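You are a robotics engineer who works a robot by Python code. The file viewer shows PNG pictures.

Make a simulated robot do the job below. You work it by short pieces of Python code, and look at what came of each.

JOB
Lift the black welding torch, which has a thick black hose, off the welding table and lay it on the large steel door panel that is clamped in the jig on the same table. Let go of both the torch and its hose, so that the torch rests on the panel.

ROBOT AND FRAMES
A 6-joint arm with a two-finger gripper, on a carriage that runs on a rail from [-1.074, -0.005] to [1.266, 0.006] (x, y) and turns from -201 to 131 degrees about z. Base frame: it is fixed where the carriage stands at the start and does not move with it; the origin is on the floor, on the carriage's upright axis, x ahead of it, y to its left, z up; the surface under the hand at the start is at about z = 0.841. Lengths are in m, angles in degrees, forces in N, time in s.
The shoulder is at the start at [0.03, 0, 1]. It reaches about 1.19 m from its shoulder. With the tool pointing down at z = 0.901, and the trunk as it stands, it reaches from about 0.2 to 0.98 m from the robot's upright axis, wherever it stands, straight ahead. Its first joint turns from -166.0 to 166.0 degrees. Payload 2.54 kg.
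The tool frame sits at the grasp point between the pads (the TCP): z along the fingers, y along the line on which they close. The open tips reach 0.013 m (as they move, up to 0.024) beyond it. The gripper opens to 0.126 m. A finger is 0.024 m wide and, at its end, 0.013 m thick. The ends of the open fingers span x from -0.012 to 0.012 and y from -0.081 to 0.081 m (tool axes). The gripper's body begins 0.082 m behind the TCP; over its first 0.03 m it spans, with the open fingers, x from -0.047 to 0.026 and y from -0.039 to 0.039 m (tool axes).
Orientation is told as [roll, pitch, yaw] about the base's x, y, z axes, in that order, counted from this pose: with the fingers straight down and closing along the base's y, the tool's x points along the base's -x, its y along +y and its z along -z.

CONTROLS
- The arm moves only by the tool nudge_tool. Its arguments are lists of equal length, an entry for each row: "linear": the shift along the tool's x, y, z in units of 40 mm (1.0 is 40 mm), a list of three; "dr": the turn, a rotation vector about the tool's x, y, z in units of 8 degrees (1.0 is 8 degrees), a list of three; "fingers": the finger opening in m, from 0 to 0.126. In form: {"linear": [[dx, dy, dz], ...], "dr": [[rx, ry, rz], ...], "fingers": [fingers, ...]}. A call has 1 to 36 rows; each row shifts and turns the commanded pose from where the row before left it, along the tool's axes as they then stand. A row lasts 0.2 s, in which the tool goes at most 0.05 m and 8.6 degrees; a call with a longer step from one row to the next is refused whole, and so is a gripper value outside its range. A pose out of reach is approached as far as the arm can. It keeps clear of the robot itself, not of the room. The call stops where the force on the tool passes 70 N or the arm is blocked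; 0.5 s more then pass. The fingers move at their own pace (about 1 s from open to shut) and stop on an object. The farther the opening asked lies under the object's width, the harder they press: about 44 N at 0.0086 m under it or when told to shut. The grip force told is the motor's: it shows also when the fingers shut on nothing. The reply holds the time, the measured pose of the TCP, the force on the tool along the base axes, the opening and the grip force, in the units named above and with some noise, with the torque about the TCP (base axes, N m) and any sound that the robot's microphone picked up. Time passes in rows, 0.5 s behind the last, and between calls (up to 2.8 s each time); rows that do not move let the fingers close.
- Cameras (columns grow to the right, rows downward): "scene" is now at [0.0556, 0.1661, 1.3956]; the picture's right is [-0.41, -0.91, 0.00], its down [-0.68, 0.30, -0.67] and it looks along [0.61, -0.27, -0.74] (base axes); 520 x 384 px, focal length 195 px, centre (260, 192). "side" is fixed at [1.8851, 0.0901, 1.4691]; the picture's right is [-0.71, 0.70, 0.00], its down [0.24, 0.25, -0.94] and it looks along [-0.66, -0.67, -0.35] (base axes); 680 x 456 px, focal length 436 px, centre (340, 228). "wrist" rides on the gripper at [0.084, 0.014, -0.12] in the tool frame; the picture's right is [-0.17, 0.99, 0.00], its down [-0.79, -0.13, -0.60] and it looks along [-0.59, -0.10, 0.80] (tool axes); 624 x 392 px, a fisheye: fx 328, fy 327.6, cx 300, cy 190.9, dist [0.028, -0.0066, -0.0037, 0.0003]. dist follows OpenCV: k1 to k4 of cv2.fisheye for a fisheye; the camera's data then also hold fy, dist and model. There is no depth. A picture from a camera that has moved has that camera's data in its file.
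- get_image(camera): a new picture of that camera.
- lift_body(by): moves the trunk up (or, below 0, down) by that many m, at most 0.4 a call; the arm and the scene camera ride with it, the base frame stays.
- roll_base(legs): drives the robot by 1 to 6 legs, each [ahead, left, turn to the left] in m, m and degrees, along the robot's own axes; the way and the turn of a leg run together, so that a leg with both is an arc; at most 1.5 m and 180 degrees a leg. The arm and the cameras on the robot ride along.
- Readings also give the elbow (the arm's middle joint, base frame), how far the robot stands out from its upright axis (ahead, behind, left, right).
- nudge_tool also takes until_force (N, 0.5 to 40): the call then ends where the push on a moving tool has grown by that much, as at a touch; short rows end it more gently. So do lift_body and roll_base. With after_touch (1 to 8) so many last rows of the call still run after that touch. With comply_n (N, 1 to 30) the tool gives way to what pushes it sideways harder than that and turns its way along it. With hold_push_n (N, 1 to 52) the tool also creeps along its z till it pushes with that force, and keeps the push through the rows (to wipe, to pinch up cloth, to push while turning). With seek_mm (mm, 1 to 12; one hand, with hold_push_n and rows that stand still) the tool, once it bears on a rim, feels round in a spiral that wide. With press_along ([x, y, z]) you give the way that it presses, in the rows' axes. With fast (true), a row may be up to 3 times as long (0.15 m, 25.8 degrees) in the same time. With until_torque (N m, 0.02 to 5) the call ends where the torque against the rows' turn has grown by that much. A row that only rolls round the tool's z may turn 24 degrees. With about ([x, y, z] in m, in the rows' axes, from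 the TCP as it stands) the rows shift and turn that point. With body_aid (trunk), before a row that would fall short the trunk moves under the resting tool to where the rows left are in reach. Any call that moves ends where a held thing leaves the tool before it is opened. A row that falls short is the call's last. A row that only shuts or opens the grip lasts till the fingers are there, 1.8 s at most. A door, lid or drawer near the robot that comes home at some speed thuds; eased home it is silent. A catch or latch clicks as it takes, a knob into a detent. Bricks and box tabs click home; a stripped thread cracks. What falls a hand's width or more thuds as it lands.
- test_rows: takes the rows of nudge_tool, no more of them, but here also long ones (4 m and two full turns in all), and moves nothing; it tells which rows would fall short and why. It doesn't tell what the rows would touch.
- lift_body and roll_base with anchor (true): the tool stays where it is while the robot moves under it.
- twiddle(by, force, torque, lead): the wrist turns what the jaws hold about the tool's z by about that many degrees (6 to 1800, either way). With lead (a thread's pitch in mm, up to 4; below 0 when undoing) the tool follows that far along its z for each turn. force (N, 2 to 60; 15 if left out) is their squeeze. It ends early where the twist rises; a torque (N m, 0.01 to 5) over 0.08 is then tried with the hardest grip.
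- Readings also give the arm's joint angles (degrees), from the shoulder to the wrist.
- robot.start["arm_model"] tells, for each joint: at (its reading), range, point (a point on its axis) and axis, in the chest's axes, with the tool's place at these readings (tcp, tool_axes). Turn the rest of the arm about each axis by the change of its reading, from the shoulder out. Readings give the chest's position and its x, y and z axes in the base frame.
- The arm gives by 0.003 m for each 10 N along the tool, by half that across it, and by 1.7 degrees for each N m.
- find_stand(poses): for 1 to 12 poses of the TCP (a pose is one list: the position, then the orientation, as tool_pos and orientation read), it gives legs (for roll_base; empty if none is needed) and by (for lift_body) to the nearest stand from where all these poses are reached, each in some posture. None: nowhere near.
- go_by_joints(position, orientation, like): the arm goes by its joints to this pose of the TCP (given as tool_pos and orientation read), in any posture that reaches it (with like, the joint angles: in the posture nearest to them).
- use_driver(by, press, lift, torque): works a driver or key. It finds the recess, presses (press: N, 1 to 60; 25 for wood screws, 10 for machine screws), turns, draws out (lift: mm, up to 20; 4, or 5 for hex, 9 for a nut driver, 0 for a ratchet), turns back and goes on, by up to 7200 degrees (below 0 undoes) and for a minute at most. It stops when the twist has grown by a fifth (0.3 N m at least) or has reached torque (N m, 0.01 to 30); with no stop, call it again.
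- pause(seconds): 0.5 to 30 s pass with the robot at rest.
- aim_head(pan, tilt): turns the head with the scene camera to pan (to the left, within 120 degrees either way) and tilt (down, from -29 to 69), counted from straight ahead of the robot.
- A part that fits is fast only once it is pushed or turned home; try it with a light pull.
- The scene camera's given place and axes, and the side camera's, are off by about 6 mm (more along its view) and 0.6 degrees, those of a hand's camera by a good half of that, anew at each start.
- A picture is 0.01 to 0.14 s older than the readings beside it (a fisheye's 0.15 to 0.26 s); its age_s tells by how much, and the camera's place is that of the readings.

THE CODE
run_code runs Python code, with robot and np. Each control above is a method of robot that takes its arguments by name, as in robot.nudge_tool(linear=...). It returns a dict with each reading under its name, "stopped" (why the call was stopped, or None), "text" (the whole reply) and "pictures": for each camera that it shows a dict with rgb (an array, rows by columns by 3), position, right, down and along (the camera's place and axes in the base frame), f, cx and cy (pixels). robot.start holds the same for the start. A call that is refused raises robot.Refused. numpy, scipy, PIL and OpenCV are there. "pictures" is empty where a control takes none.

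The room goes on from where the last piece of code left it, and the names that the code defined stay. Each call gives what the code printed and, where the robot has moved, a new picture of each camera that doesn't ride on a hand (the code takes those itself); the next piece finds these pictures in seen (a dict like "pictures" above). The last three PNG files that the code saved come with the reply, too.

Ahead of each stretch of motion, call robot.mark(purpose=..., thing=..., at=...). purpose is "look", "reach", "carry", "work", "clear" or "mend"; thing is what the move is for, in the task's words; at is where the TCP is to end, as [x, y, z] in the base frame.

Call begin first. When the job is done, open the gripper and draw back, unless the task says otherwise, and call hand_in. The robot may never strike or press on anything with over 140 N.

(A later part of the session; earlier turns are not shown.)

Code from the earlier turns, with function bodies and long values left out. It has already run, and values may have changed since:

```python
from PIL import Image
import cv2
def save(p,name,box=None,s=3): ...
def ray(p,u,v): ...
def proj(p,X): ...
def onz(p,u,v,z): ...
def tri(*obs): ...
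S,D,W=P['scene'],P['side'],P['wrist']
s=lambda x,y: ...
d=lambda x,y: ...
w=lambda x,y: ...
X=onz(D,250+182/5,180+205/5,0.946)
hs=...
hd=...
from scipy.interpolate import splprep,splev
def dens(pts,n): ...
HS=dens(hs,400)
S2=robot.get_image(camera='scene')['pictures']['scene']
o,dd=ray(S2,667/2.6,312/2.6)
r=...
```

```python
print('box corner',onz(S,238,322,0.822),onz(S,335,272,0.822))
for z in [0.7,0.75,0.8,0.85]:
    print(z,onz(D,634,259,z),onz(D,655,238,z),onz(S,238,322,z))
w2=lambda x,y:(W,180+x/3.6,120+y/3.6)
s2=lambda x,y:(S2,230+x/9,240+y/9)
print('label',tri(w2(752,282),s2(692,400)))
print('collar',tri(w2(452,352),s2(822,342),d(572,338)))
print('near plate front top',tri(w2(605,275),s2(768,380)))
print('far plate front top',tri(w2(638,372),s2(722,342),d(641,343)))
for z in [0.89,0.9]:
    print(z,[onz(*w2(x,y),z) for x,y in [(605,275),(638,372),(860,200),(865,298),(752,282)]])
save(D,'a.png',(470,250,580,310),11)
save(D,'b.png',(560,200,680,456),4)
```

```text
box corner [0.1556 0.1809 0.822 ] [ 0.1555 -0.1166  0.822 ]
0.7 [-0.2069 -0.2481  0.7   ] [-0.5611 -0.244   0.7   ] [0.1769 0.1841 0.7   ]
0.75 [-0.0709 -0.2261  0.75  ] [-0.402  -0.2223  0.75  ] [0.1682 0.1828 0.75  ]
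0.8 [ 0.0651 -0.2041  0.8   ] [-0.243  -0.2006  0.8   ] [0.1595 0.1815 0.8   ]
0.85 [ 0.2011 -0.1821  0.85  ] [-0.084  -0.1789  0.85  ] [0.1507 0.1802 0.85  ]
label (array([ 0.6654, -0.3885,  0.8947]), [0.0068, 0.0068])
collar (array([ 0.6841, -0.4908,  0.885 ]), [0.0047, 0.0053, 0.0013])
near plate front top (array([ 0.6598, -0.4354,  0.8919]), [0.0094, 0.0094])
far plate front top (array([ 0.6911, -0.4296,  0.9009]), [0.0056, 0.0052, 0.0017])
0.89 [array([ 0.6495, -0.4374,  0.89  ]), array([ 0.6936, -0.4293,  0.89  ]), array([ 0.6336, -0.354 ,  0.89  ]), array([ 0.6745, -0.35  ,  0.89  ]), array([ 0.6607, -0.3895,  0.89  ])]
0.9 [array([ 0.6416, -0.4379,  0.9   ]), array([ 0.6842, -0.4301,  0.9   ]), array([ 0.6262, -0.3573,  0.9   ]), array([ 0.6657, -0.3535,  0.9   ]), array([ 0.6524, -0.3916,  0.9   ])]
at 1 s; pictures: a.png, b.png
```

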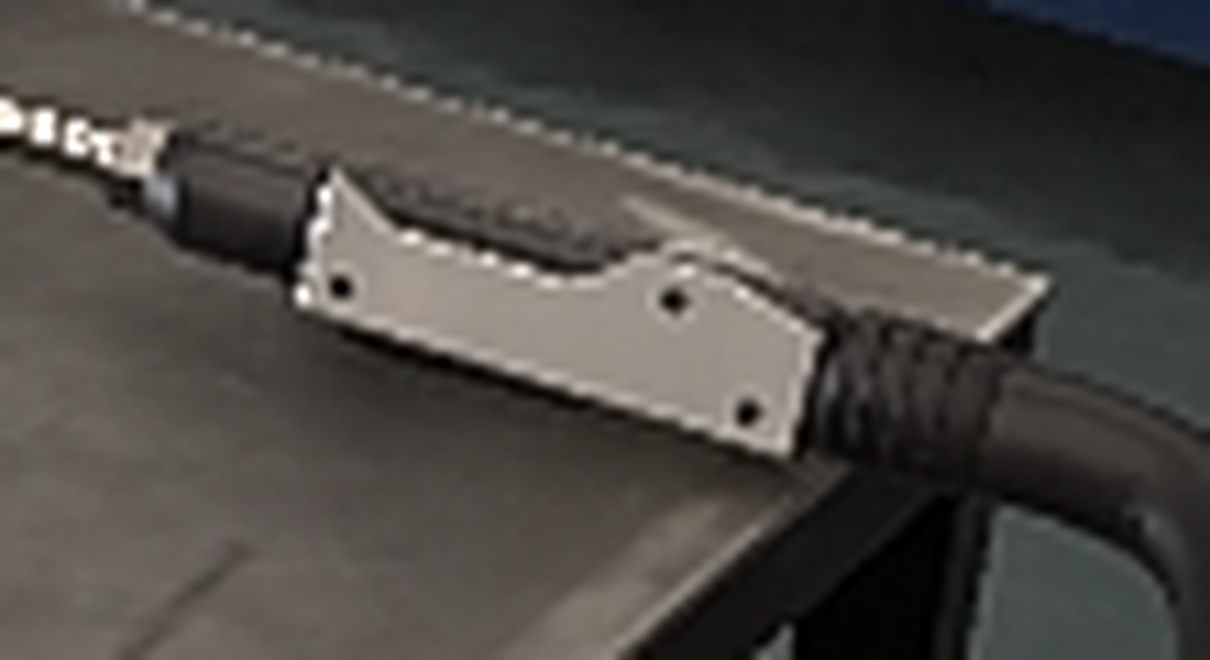

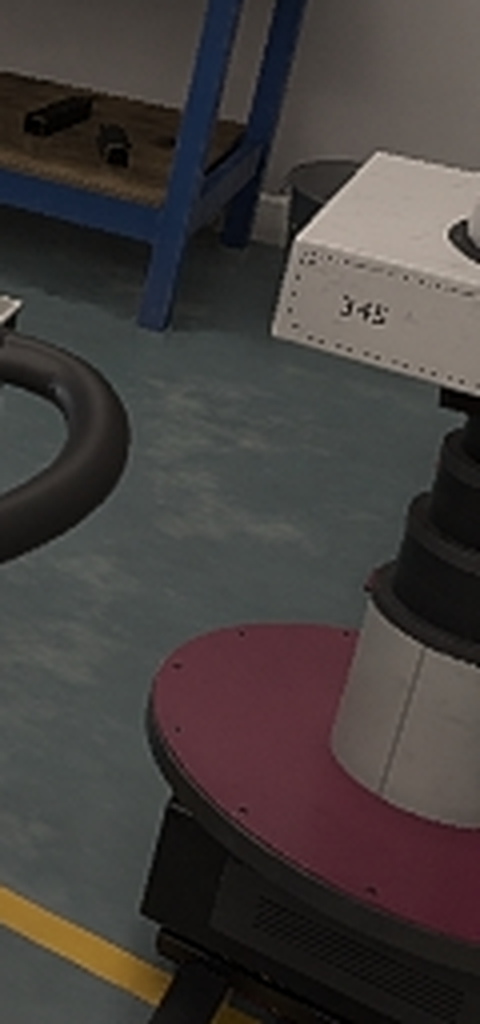

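```python
from scipy.spatial.transform import Rotation as Rot, Slerp
R0=np.diag([-1.,1,-1])
def Rof(o): return Rot.from_euler('xyz',o,degrees=True).as_matrix()@R0
def rows(p0,o0,ctrl,o1,n,f0,f1=None):
    # Bezier path through control points, eased in and out
    if f1 is None: f1=f0
    C=np.array([p0]+list(ctrl),float)
    def bez(t):
        Q=C.copy()
        while len(Q)>1: Q=Q[:-1]*(1-t)+Q[1:]*t
        return Q[0]
    T=np.linspace(0,1,400); B=np.array([bez(t) for t in T])
    L=np.r_[0,np.cumsum(np.linalg.norm(np.diff(B,axis=0),axis=1))]+T*1e-9
    sl=Slerp([0,1],Rot.from_matrix([Rof(o0),Rof(o1)]))
    lin,dr,fi=[],[],[]; pp=C[0]; Rp=Rof(o0)
    for i in range(1,n+1):
        u=i/n; e=0.5-0.5*np.cos(np.pi*u)
        p=bez(np.interp(e*L[-1],L,T)); R=sl(min(e,1)).as_matrix()
        lin.append((Rp.T@(p-pp)/0.04).tolist()); dr.append((Rot.from_matrix(Rp.T@R).as_rotvec(degrees=True)/8).tolist())
        fi.append(float(f0+(f1-f0)*u)); pp=p;Rp=R
    return dict(linear=lin,dr=dr,fingers=fi)
robot.mark(purpose="reach",thing="black welding torch",at=[0.657,-0.36,0.875])
r=robot.roll_base(legs=[[0.16,0,0]])
print(r['text'])
if not r['stopped']:
    a=rows(r['tool_pos'],r['orientation'],[[0.657,-0.36,1.05],[0.657,-0.36,0.97]],[0,0,-80],17,0.125,0.095)
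    print(robot.test_rows(**a)['text'])
    r=robot.nudge_tool(**a); print(r['text'])
    W2=robot.get_image(camera='wrist')['pictures']['wrist']
    save(W2,'a.png',None,2.2)
```

```text
clock: 3.2
tool_pos: [0.6588, -0.4654, 1.0664]
orientation: [0.0, 0.0, 0.1]
ft_force: [-0.2, -0.1, 0.4]
moment: [0.01, 0.0, -0.03]
grip_width: 0.1245
grasp_force: 0.0
joint angles: [44.8, 21.6, 0.0, 105.9, 0.0, 90.0, -44.8]
elbow: [0.3047, -0.1146, 1.4151]
trunk travel left (down, up): [-0.22, 0.27]
robot x, y, heading: [0.1579, 0.0023, 0.2]
stands out: [1.337, 1.464, 0.306, 0.547]
chest position: [0.159, 0.0016, 1.0001]
chest axes: [[1.0, 0.0, 0.0002], [0.0, 1.0, 0.0], [-0.0002, 0.0, 1.0]]
head pan, tilt: [-27.1, 10.1]
every row is in reach
clock: 7.2
tool_pos: [0.6568, -0.3606, 0.9689]
orientation: [-0.1, 0.1, -80.1]
ft_force: [-0.1, 0.9, -1.0]
moment: [0.01, 0.0, -0.01]
grip_width: 0.093
grasp_force: 0.1
joint angles: [37.7, 18.3, 0.0, 121.9, -0.1, 90.0, 42.4]
elbow: [0.3004, -0.0865, 1.4258]
joints allow a turn about the tool's z of: [130.0, -210.0]
trunk travel left (down, up): [-0.22, 0.27]
robot x, y, heading: [0.1649, -0.0008, 0.0]
stands out: [1.337, 1.465, 0.306, 0.414]
chest position: [0.1605, 0.0003, 1.0]
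chest axes: [[1.0, 0.0, 0.0], [0.0, 1.0, 0.0], [0.0, 0.0, 1.0]]
head pan, tilt: [-27.1, 10.1]
at 7 s; pictures: scene, side, a.png
```

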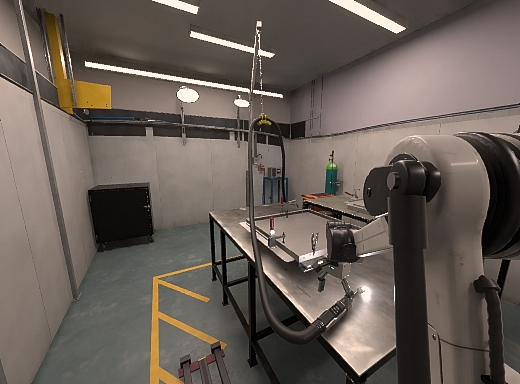

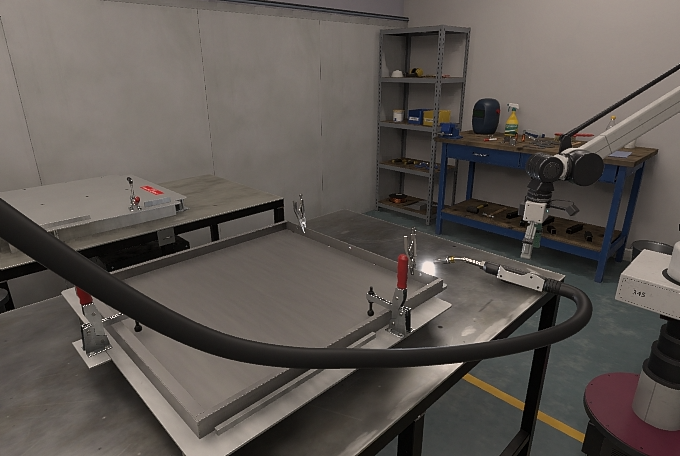

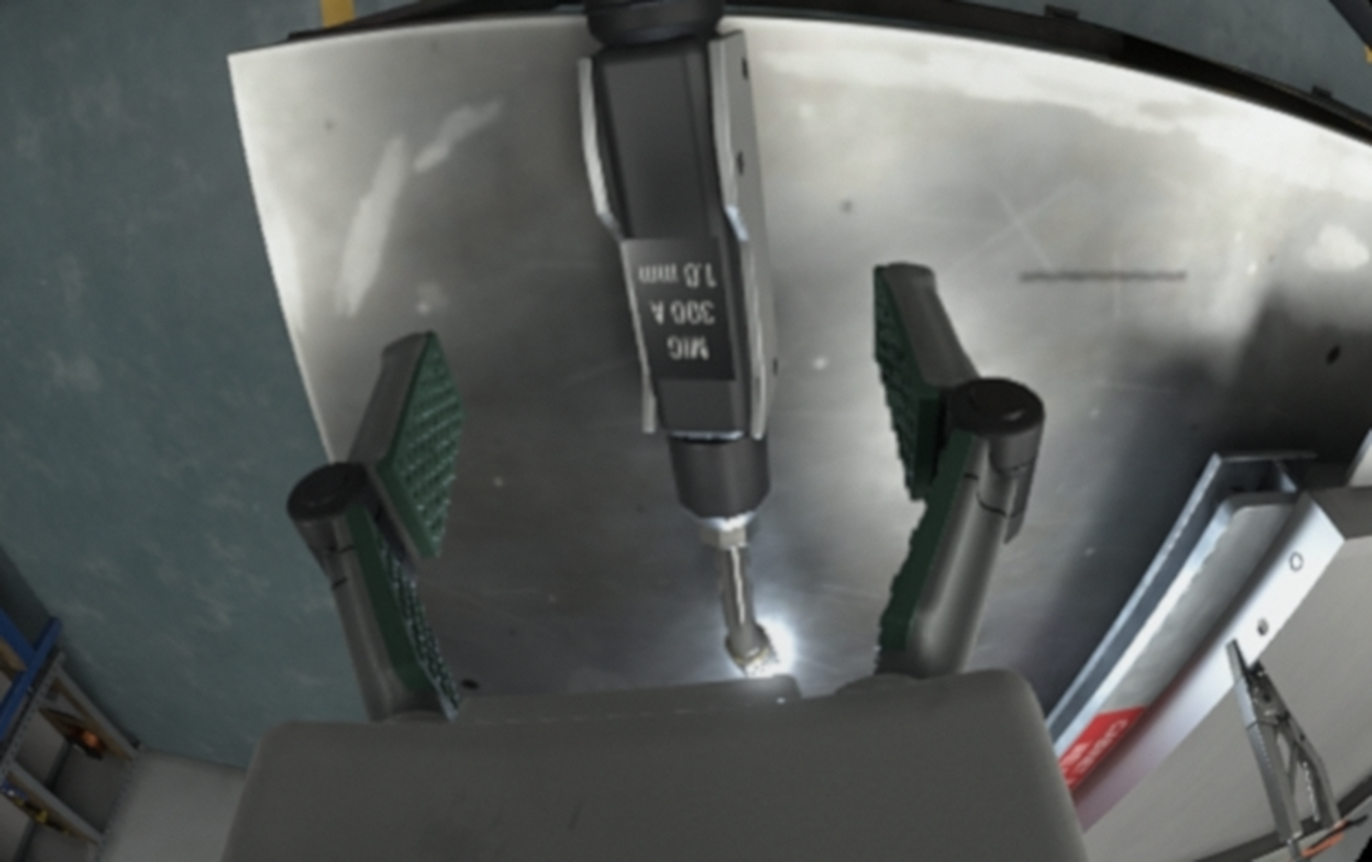

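```python
w3=lambda x,y:(W2,x/2.2,y/2.2)
print('label',tri(w2(752,282),w3(683,313)))
print('collar',tri(w2(452,352),w3(724,530)))
print('near plate front top',tri(w2(605,275),w3(648,432)))
print('far plate front top',tri(w2(638,372),w3(757,438)))
print('corner',tri(w(897,85),w3(229,55)))
print('screw',tri((D,470+673/11,250+300/11),w3(741,160)),tri((D,470+747/11,250+412/11),w3(745,68)),tri((D,470+341/11,250+287/11),w3(775,367)))
for z in [0.885,0.895]:
    print(z,[onz(*w3(x,y),z) for x,y in [(580,60),(722,40),(597,208),(737,205),(642,432),(763,438)]])
S3=seen['scene']
print('saddle',tri((S2,667/2.6,312/2.6),(S3,263,118)))
im=np.array(Image.open('a.png').convert('RGB'))
Rt=Rof([0,0,-80])
for z in [0.89]:
  for sx in np.linspace(-0.08,0.05,14):
    for sy in [-0.022,0,0.022]:
        u,v=proj(W2,np.array([0.657,-0.36,z])+Rt[:,0]*sx+Rt[:,1]*sy)*2.2
        cv2.circle(im,(int(u),int(v)),4 if abs(sx)<1e-6 else 2,(255,0,0),-1)
Image.fromarray(im).save('b.png')
```

```text
label (array([ 0.6639, -0.3875,  0.8845]), [0.0014, 0.0014])
collar (array([ 0.6836, -0.4919,  0.8778]), [0.0005, 0.0005])
near plate front top (array([ 0.6526, -0.4362,  0.8843]), [0.0014, 0.0014])
far plate front top (array([ 0.6896, -0.4296,  0.8942]), [0.0, 0.0])
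corner (array([ 0.4967, -0.2998,  0.8368]), [0.0026, 0.0026])
screw (array([ 0.6786, -0.3366,  0.8905]), [0.0032, 0.0032]) (array([ 0.6809, -0.3129,  0.8675]), [0.0025, 0.0025]) (array([ 0.698 , -0.4186,  0.8711]), [0.0031, 0.0031])
0.885 [array([ 0.633, -0.306,  0.885]), array([ 0.6717, -0.3001,  0.885 ]), array([ 0.6366, -0.3505,  0.885 ]), array([ 0.6781, -0.3491,  0.885 ]), array([ 0.6496, -0.4344,  0.885 ]), array([ 0.6934, -0.4367,  0.885 ])]
0.895 [array([ 0.634 , -0.3046,  0.895 ]), array([ 0.6709, -0.299 ,  0.895 ]), array([ 0.6375, -0.3469,  0.895 ]), array([ 0.677 , -0.3455,  0.895 ]), array([ 0.6499, -0.4267,  0.895 ]), array([ 0.6915, -0.4289,  0.895 ])]
saddle (array([ 2.2702, -0.9238,  1.8953]), [0.0019, 0.0019])
at 7 s; pictures: b.png
```

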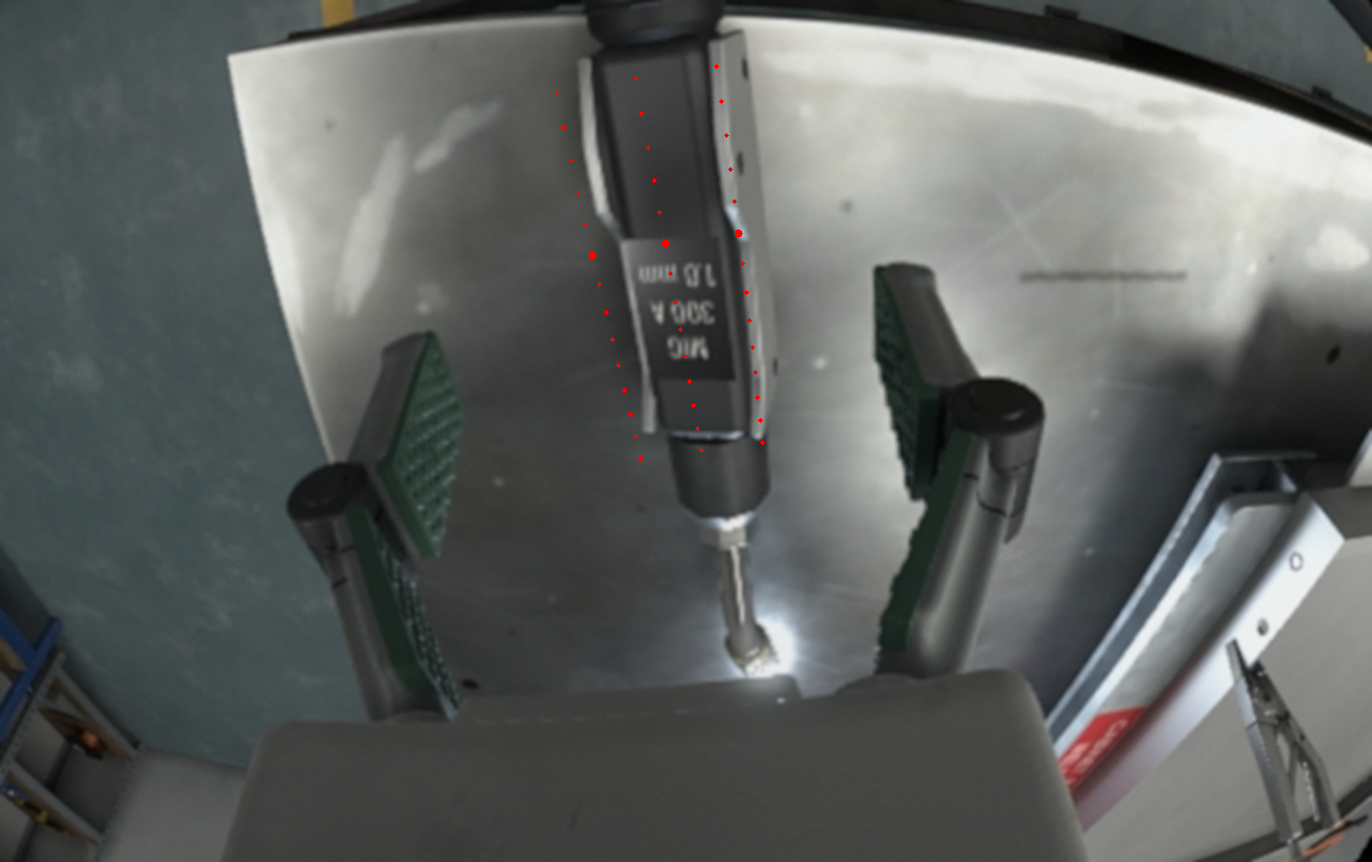

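```python
G=[0.664,-0.352,0.871]
robot.mark(purpose="reach",thing="black welding torch",at=G)
a=rows(r['tool_pos'],r['orientation'],[[0.662,-0.352,0.94],G],[0,0,-81.7],8,0.093,0.085)
r=robot.nudge_tool(**a); print(r['text'])
if not r['stopped'] and np.linalg.norm(r['ft_force'])<6:
    r=robot.nudge_tool(linear=[[0,0,0]]*3,dr=[[0,0,0]]*3,fingers=[0,0,0]); print(r['text'])
W3=robot.get_image(camera='wrist')['pictures']['wrist']
save(W3,'a.png',None,2)
D3=robot.get_image(camera='side')['pictures']['side']
save(D3,'b.png',(420,200,620,350),6)
```

```text
clock: 9.2
tool_pos: [0.6654, -0.3511, 0.8728]
orientation: [0.0, -0.2, -81.6]
ft_force: [0.6, -0.3, 0.0]
moment: [-0.01, 0.0, 0.03]
grip_width: 0.0827
grasp_force: 0.0
joint angles: [36.5, 26.4, 0.0, 134.9, -0.1, 89.9, 44.9]
elbow: [0.3507, -0.1147, 1.3999]
joints allow a turn about the tool's z of: [120.0, -210.0]
trunk travel left (down, up): [-0.22, 0.27]
robot x, y, heading: [0.1649, -0.0008, 0.0]
stands out: [1.337, 1.465, 0.306, 0.405]
chest position: [0.1605, 0.0003, 1.0]
chest axes: [[1.0, 0.0001, 0.0], [-0.0001, 1.0, 0.0], [0.0, 0.0, 1.0]]
head pan, tilt: [-27.1, 10.1]
clock: 10.6
tool_pos: [0.6671, -0.3515, 0.8717]
orientation: [0.8, -0.3, -81.7]
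ft_force: [6.0, -0.8, -0.5]
mean force: [3.05, -0.14, -0.17]
moment: [-0.15, -0.45, -0.17]
grip_width: 0.0491
grasp_force: 39.5
joint angles: [36.7, 26.4, 0.0, 135.3, 0.3, 89.2, 45.0]
elbow: [0.3484, -0.1169, 1.4003]
joints allow a turn about the tool's z of: [120.0, -210.0]
trunk travel left (down, up): [-0.22, 0.27]
robot x, y, heading: [0.165, -0.0008, 0.0]
stands out: [1.336, 1.465, 0.305, 0.405]
chest position: [0.161, 0.0002, 0.9999]
chest axes: [[1.0, 0.0001, -0.0004], [-0.0001, 1.0, 0.0001], [0.0004, -0.0001, 1.0]]
head pan, tilt: [-27.1, 10.1]
at 11 s; pictures: scene, side, a.png, b.png
```

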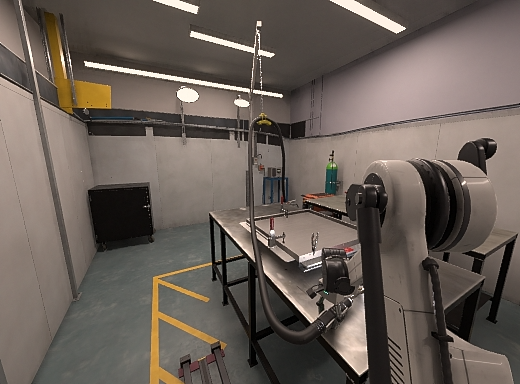

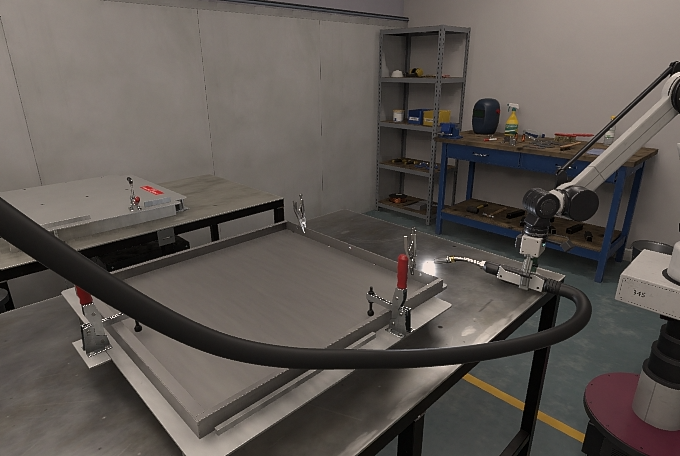

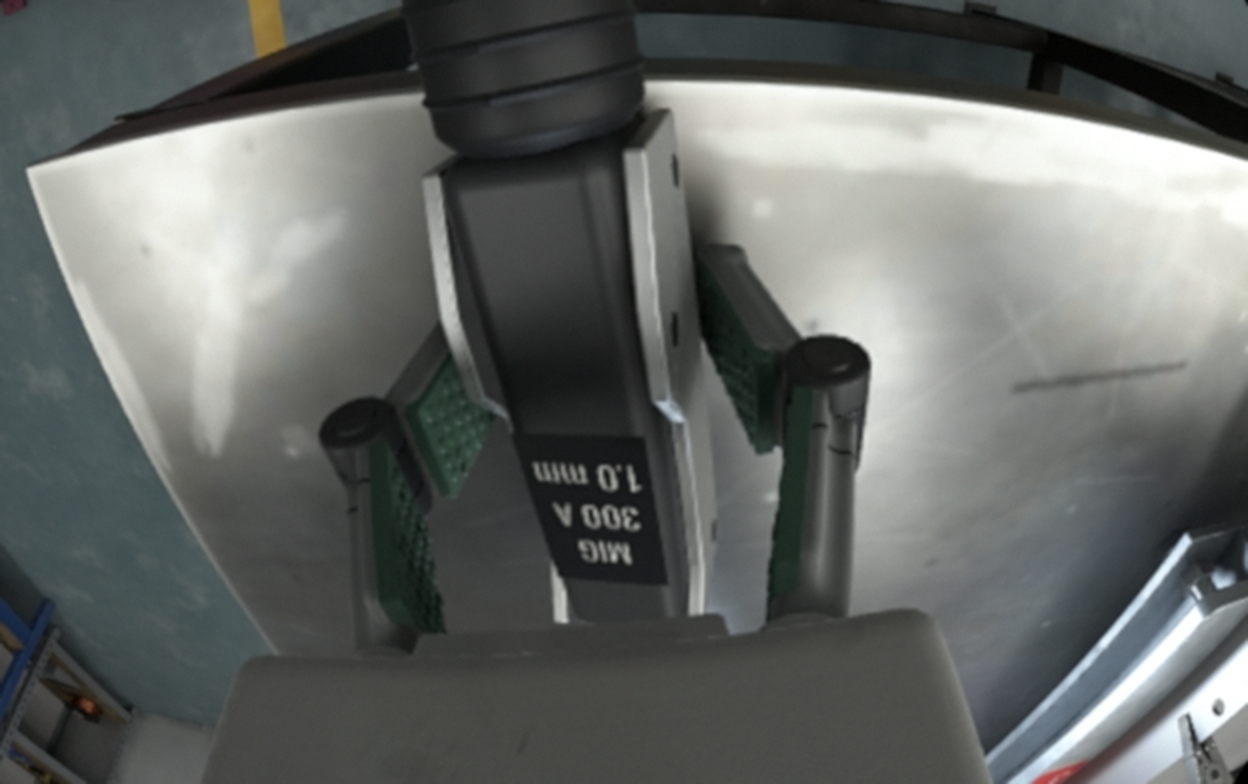

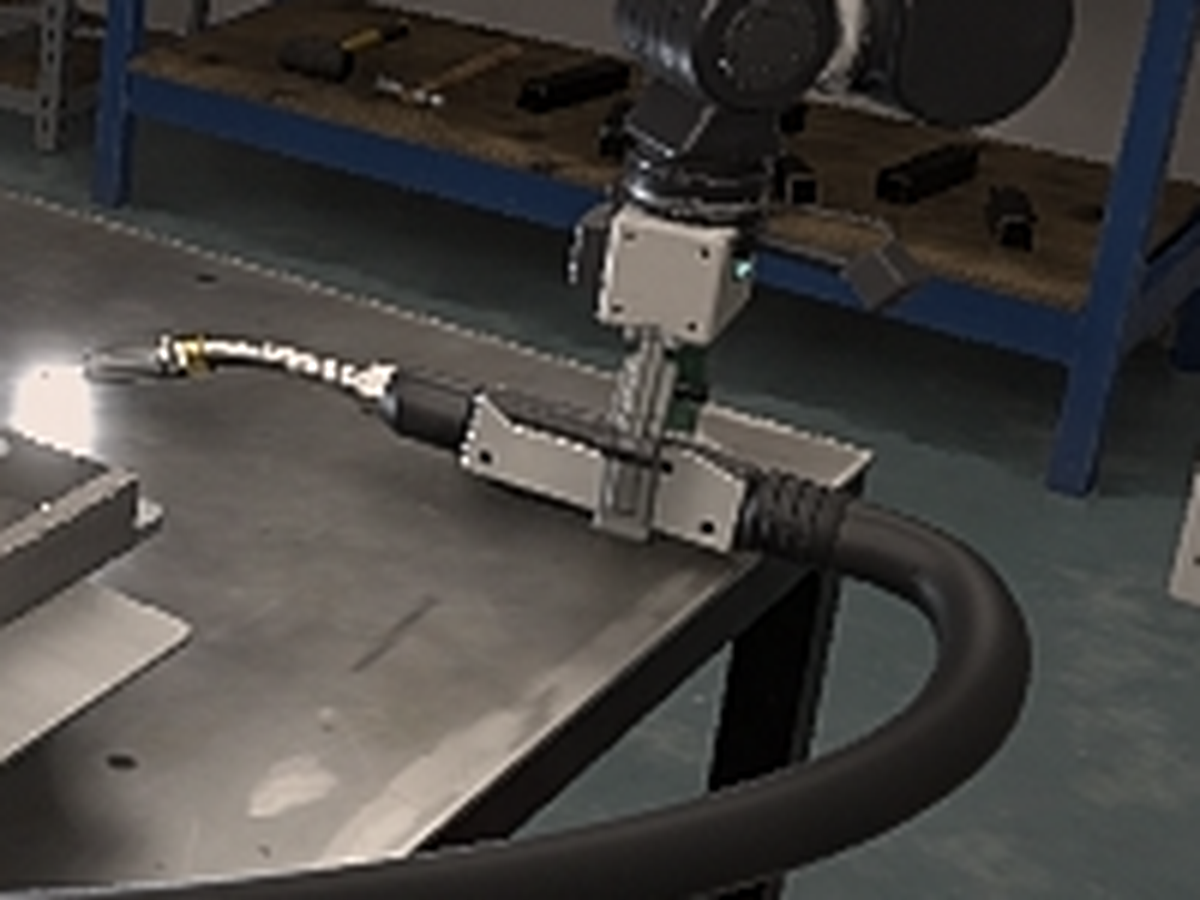

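```python
robot.mark(purpose="carry",thing="black welding torch",at=[0.667,-0.355,1.0])
a=rows(r['tool_pos'],[0,0,-81.7],[[0.667,-0.355,1.0]],[0,0,-81.7],9,0)
r=robot.nudge_tool(**a); print(r['text'])
def look(box=(300,100,680,400),s=3.2):
    global Wn,Dn,Sn
    rs=[robot.get_image(camera=c) for c in ['wrist','side','scene']]
    Wn,Dn,Sn=[q['pictures'][c] for q,c in zip(rs,['wrist','side','scene'])]
    save(Wn,'a.png',None,2); save(Dn,'b.png',box,s)
    for q in rs:
        if 'ft_force' in q: print(q['ft_force'],q['moment'],q['grip_width'])
look()
```

```text
clock: 14.3
tool_pos: [0.6648, -0.3558, 1.0016]
orientation: [-0.1, -0.2, -81.6]
ft_force: [-0.3, 0.0, -18.6]
moment: [0.15, 0.27, 0.38]
grip_width: 0.0463
grasp_force: 40.6
joint angles: [36.8, 16.4, 0.0, 117.6, -0.1, 89.9, 44.8]
elbow: [0.2901, -0.0753, 1.4298]
joints allow a turn about the tool's z of: [120.0, -210.0]
trunk travel left (down, up): [-0.22, 0.27]
robot x, y, heading: [0.1649, -0.0008, 0.0]
stands out: [1.337, 1.465, 0.305, 0.408]
chest position: [0.1607, 0.0006, 1.0009]
chest axes: [[1.0, 0.0001, -0.0006], [0.0, 1.0, 0.0004], [0.0006, -0.0004, 1.0]]
head pan, tilt: [-27.1, 10.1]
at 14 s; pictures: scene, side, a.png, b.png
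```

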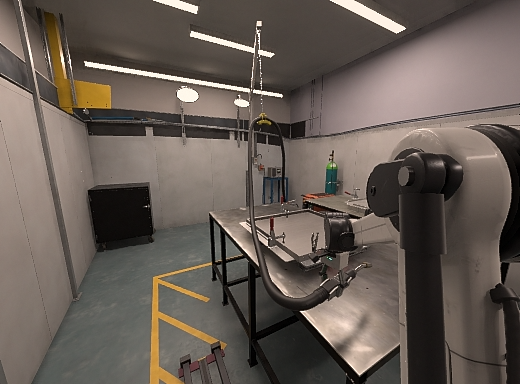

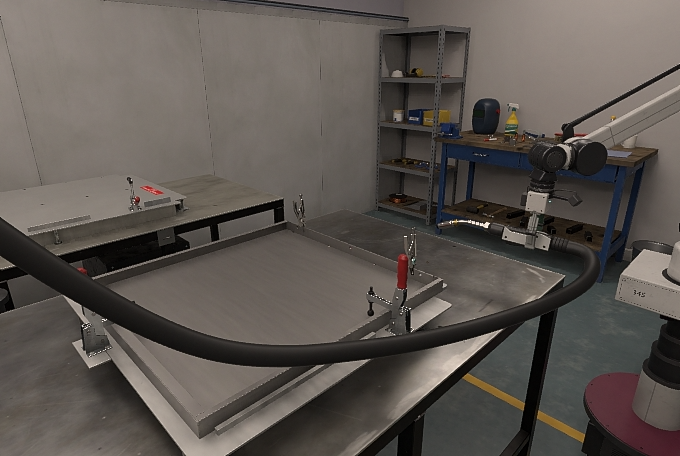

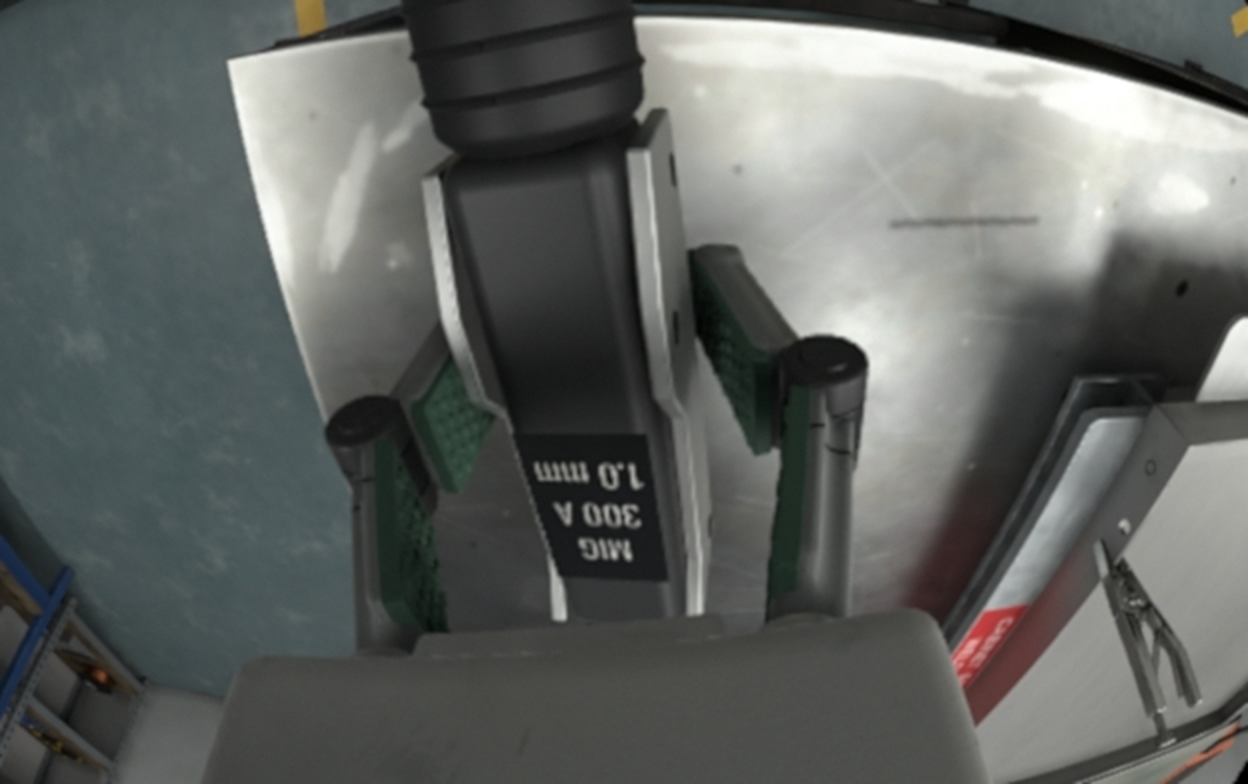

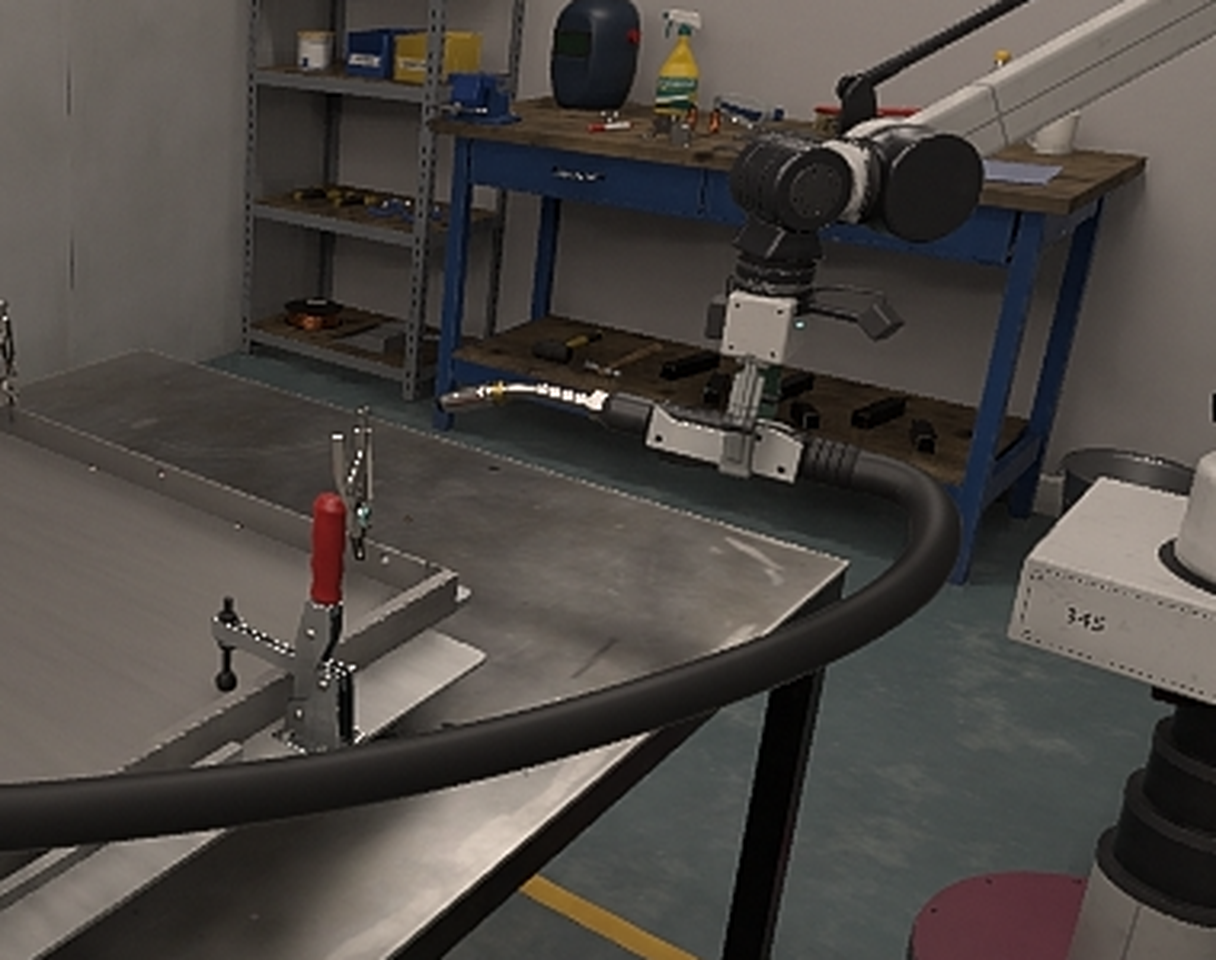

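```python
D4,S4=Dn,Sn
def grid(p,name,box,s,step=20):
    save(p,name,box,s); im=np.array(Image.open(name).convert('RGB'))
    im=(255*(im/255.)**0.7).astype(np.uint8)
    for u in range((box[0]//step+1)*step,box[2],step):
        x=int((u-box[0])*s); cv2.line(im,(x,0),(x,8),(0,255,0)); cv2.putText(im,str(u),(x-12,20),0,0.35,(0,255,0))
    for v in range((box[1]//step+1)*step,box[3],step):
        y=int((v-box[1])*s); cv2.line(im,(0,y),(8,y),(0,255,0)); cv2.putText(im,str(v),(10,y+4),0,0.35,(0,255,0))
    Image.fromarray(im).save(name)
q=dict(D4); q['rgb']=(np.asarray(D4['rgb'])*0.5+np.asarray(D3['rgb'])*0.5)
grid(q,'a.png',(0,150,680,456),2.2)
q=dict(S4); q['rgb']=(np.asarray(S4['rgb'])*0.5+np.asarray(S3['rgb'])*0.5)
grid(q,'b.png',(200,100,400,360),4.5)
```

```text
at 14 s; pictures: a.png, b.png
```

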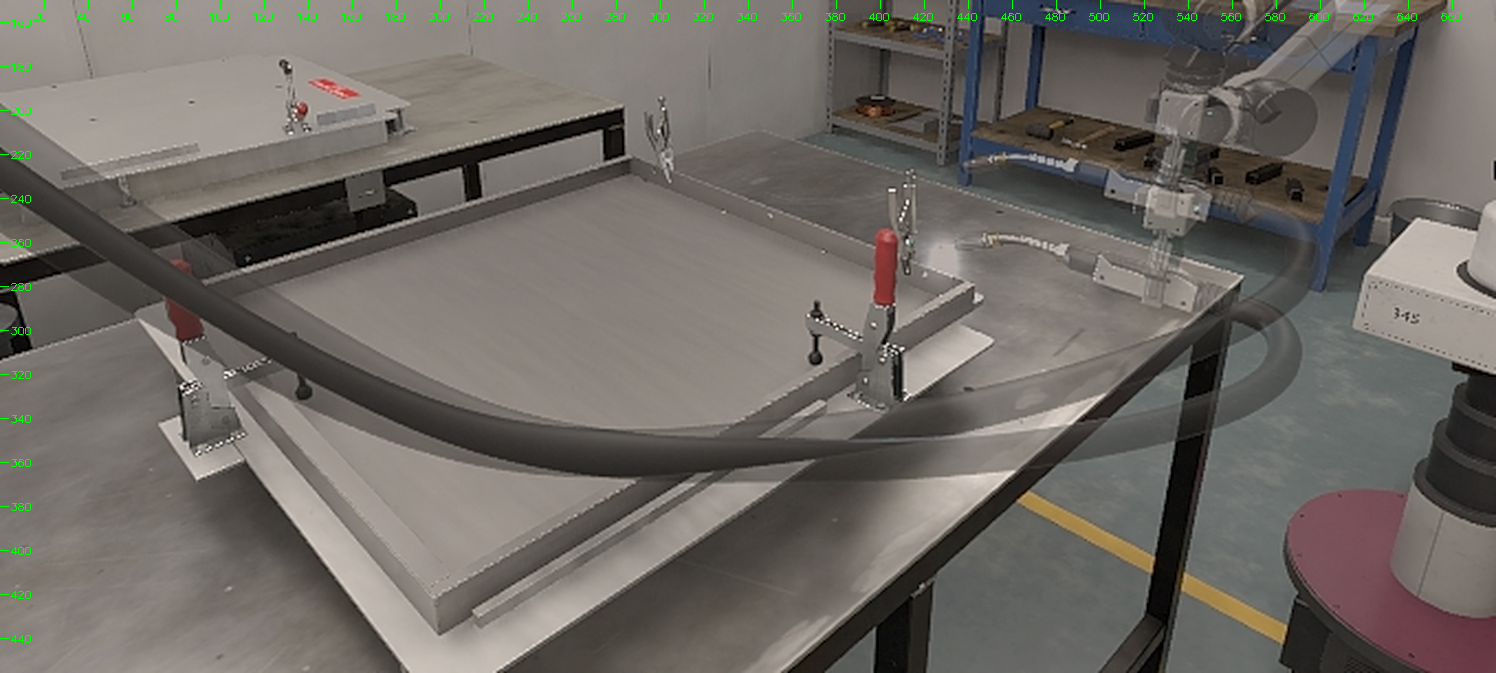

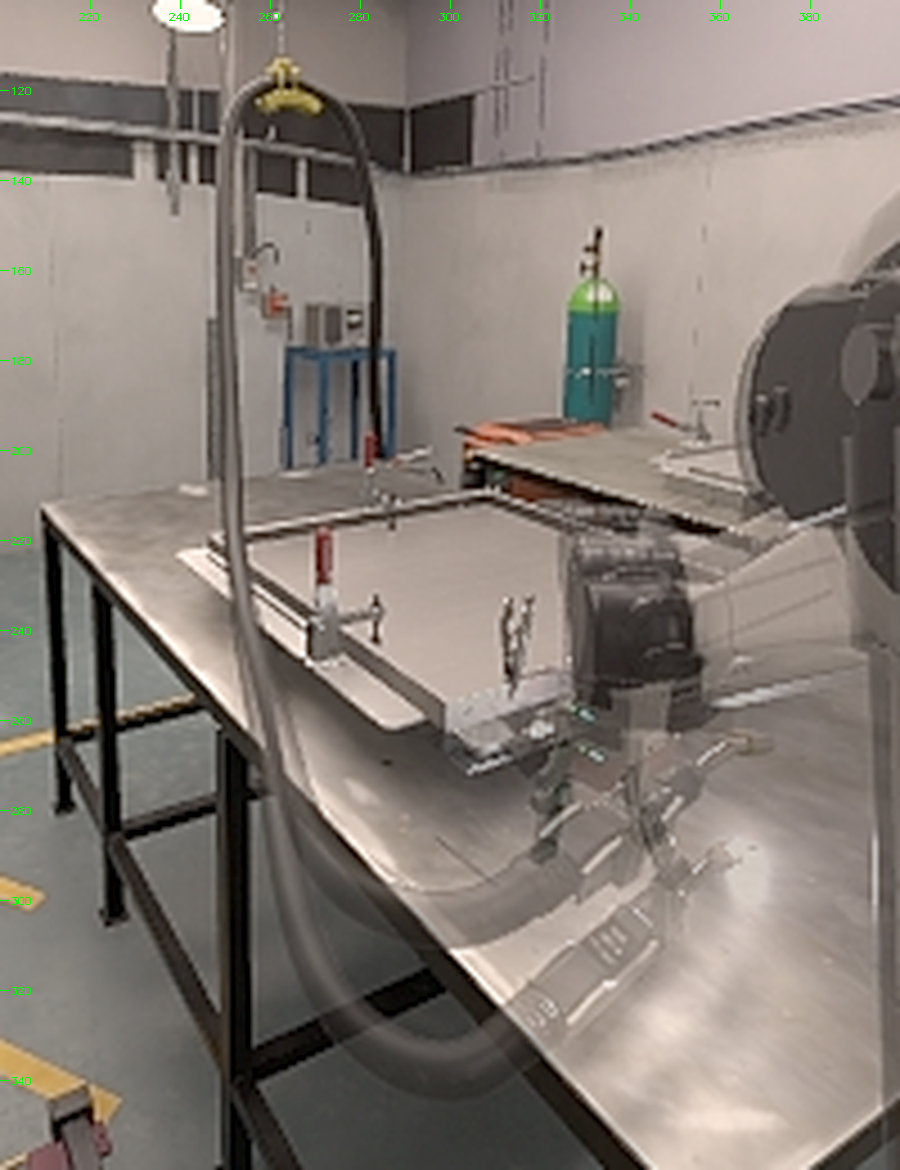

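```python
rest=np.array([[2.22,-0.90,1.885],[2.10,-0.755,1.82],[2.02,-0.68,1.65],[1.93,-0.625,1.45],[1.828,-0.573,1.292],[1.744,-0.531,1.185],[1.6335,-0.482,1.0706],[1.4845,-0.4204,0.9863],[1.2917,-0.345,0.9276],[1.0428,-0.252,0.8724],[0.889,-0.197,0.854],[0.79,-0.170,0.851],[0.705,-0.177,0.857],[0.662,-0.222,0.866],[0.655,-0.287,0.871]])
t,_=splprep(rest.T,s=0); c=np.array(splev(np.linspace(0,1,2000),t)).T
L=np.r_[0,np.cumsum(np.linalg.norm(np.diff(c,axis=0),axis=1))]; N=60
nodes=np.array([np.interp(np.linspace(0,L[-1],N+1),L,c[:,k]) for k in range(3)]).T
E=np.diff(nodes,axis=0); ds=L[-1]/N; print(L[-1])
G0=np.array([0.665,-0.3515,0.872]); off=nodes[-1]-G0
def skew(v):
    M=np.zeros(v.shape[:-1]+(3,3)); M[...,0,1]=-v[...,2];M[...,0,2]=v[...,1];M[...,1,0]=v[...,2];M[...,1,2]=-v[...,0];M[...,2,0]=-v[...,1];M[...,2,1]=v[...,0]; return M
caps={'clamp1':([1.2,-0.418,0.9],[1.2,-0.418,1.085],0.016),'arm1':([1.2,-0.40,0.975],[1.2,-0.51,0.975],0.015),'plier':([0.98,-0.56,0.94],[0.98,-0.56,1.045],0.022),'clamp2':([1.705,-0.79,0.9],[1.705,-0.79,1.085],0.016),'plier2':([0.98,-1.01,0.94],[0.98,-1.01,1.045],0.022),
 'rim1':([0.975,-0.46,0.936],[1.67,-0.46,0.936],0.01),'rim2':([1.665,-0.46,0.936],[1.665,-1.11,0.936],0.01),'rim3':([0.975,-0.46,0.936],[0.975,-1.11,0.936],0.01)}
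boxes={'table':([0.5,-1.3,0.7],[2.39,-0.3,0.841]),'panel':([0.975,-1.15,0.8],[1.72,-0.39,0.91])}
Tm=np.tril(np.ones((N,N)))
def kin(R):
    e=np.einsum('nij,nj->ni',R,E); p=nodes[0]+np.cumsum(e,0)
    J=(Tm[:,None,:,None]*(-skew(e)).transpose(1,0,2)[None]).reshape(N,3,3*N); return p,J
def solve(R,tcp,dyaw,EI,wt,its=25):
    k=EI/ds; Re=Rot.from_euler('z',dyaw,degrees=True).as_matrix() if np.isscalar(dyaw) else dyaw
    pe=np.array(tcp)+Re@off
    F=np.tile([0,0,-wt*ds],(N,1)); F[-1]+=[-0.35*wt,0.15*wt,0.55*wt]
    M0=np.array([np.cross(nodes[i+1:]-nodes[i],F[i:]).sum(0) for i in range(N)]+[np.zeros(3)])
    for it in range(its):
        p,J=kin(R); Ra=np.concatenate([[np.eye(3)],R,[Re]])
        rv=Rot.from_matrix(Ra[:-1].transpose(0,2,1)@Ra[1:]).as_rotvec()
        m=np.einsum('nij,nj->ni',Ra[:-1],k*rv+M0)
        g=(m[:-1]-m[1:]).ravel()+wt*ds*J[:,2].sum(0)
        H=np.kron(k*(2*np.eye(N)-np.eye(N,k=1)-np.eye(N,k=-1)),np.eye(3))+np.eye(3*N)*(0.02*k+0.05*wt)
        Kp=2e4; fe=Kp*(p[-1]-pe); g+=J[-1].T@fe; H+=Kp*J[-1].T@J[-1]
        cl={}
        for nm,o in list(caps.items())+list(boxes.items()):
            if nm in caps:
                a_,b_=np.array(o[0]),np.array(o[1]); tt=np.clip((p-a_)@(b_-a_)/((b_-a_)@(b_-a_)),0,1); v=p-(a_+tt[:,None]*(b_-a_)); rr=o[2]+0.021
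            else:
                v=p-np.clip(p,np.array(o[0])+0.04,np.array(o[1])-0.04); rr=0.059
            dn=np.linalg.norm(v,axis=1)+1e-9; cl[nm]=(dn-rr).min()
            for j in np.where(dn<rr)[0]:
                jn=(v[j]/dn[j])@J[j]; g+=3e3*(dn[j]-rr)*jn; H+=3e3*np.outer(jn,jn)
        dl=-np.linalg.solve(H,g); mv=np.abs(J@dl).max(); dl*=min(1,0.012/max(mv,1e-9))
        R=Rot.from_rotvec(dl.reshape(N,3)).as_matrix()@R
    return R,p,fe,-m[-1]+np.cross(Re@off,fe),cl
import time
im=cv2.resize(np.asarray(D4['rgb']).astype(np.uint8),None,fx=2,fy=2)
for (EI,wt),col in zip([(1,0),(1,3),(1,10)],[(255,0,0),(0,255,0),(0,128,255)]):
    t0=time.time(); R=np.tile(np.eye(3),(N,1,1))
    R,p,f,m,cl=solve(R,[0.6648,-0.3558,1.0016],0,EI,wt,60)
    print(EI,wt,f,m,time.time()-t0)
    for x in p[12:]:
        u,v=proj(D4,x)*2; cv2.circle(im,(int(u),int(v)),2,col,-1)
Image.fromarray(im).save('a.png')
```

```text
2.2945866626634643
1 0 [-1.0001  0.4316 -0.7706] [-0.0165  0.4321  0.2611] 0.05286908149719238
1 3 [-0.16    0.0341 -2.6364] [-0.1475  0.4418  0.1979] 0.05026412010192871
1 10 [ 1.8789 -0.8956 -6.9409] [-0.441   0.4392  0.0609] 0.04952263832092285
at 14 s; pictures: a.png
```

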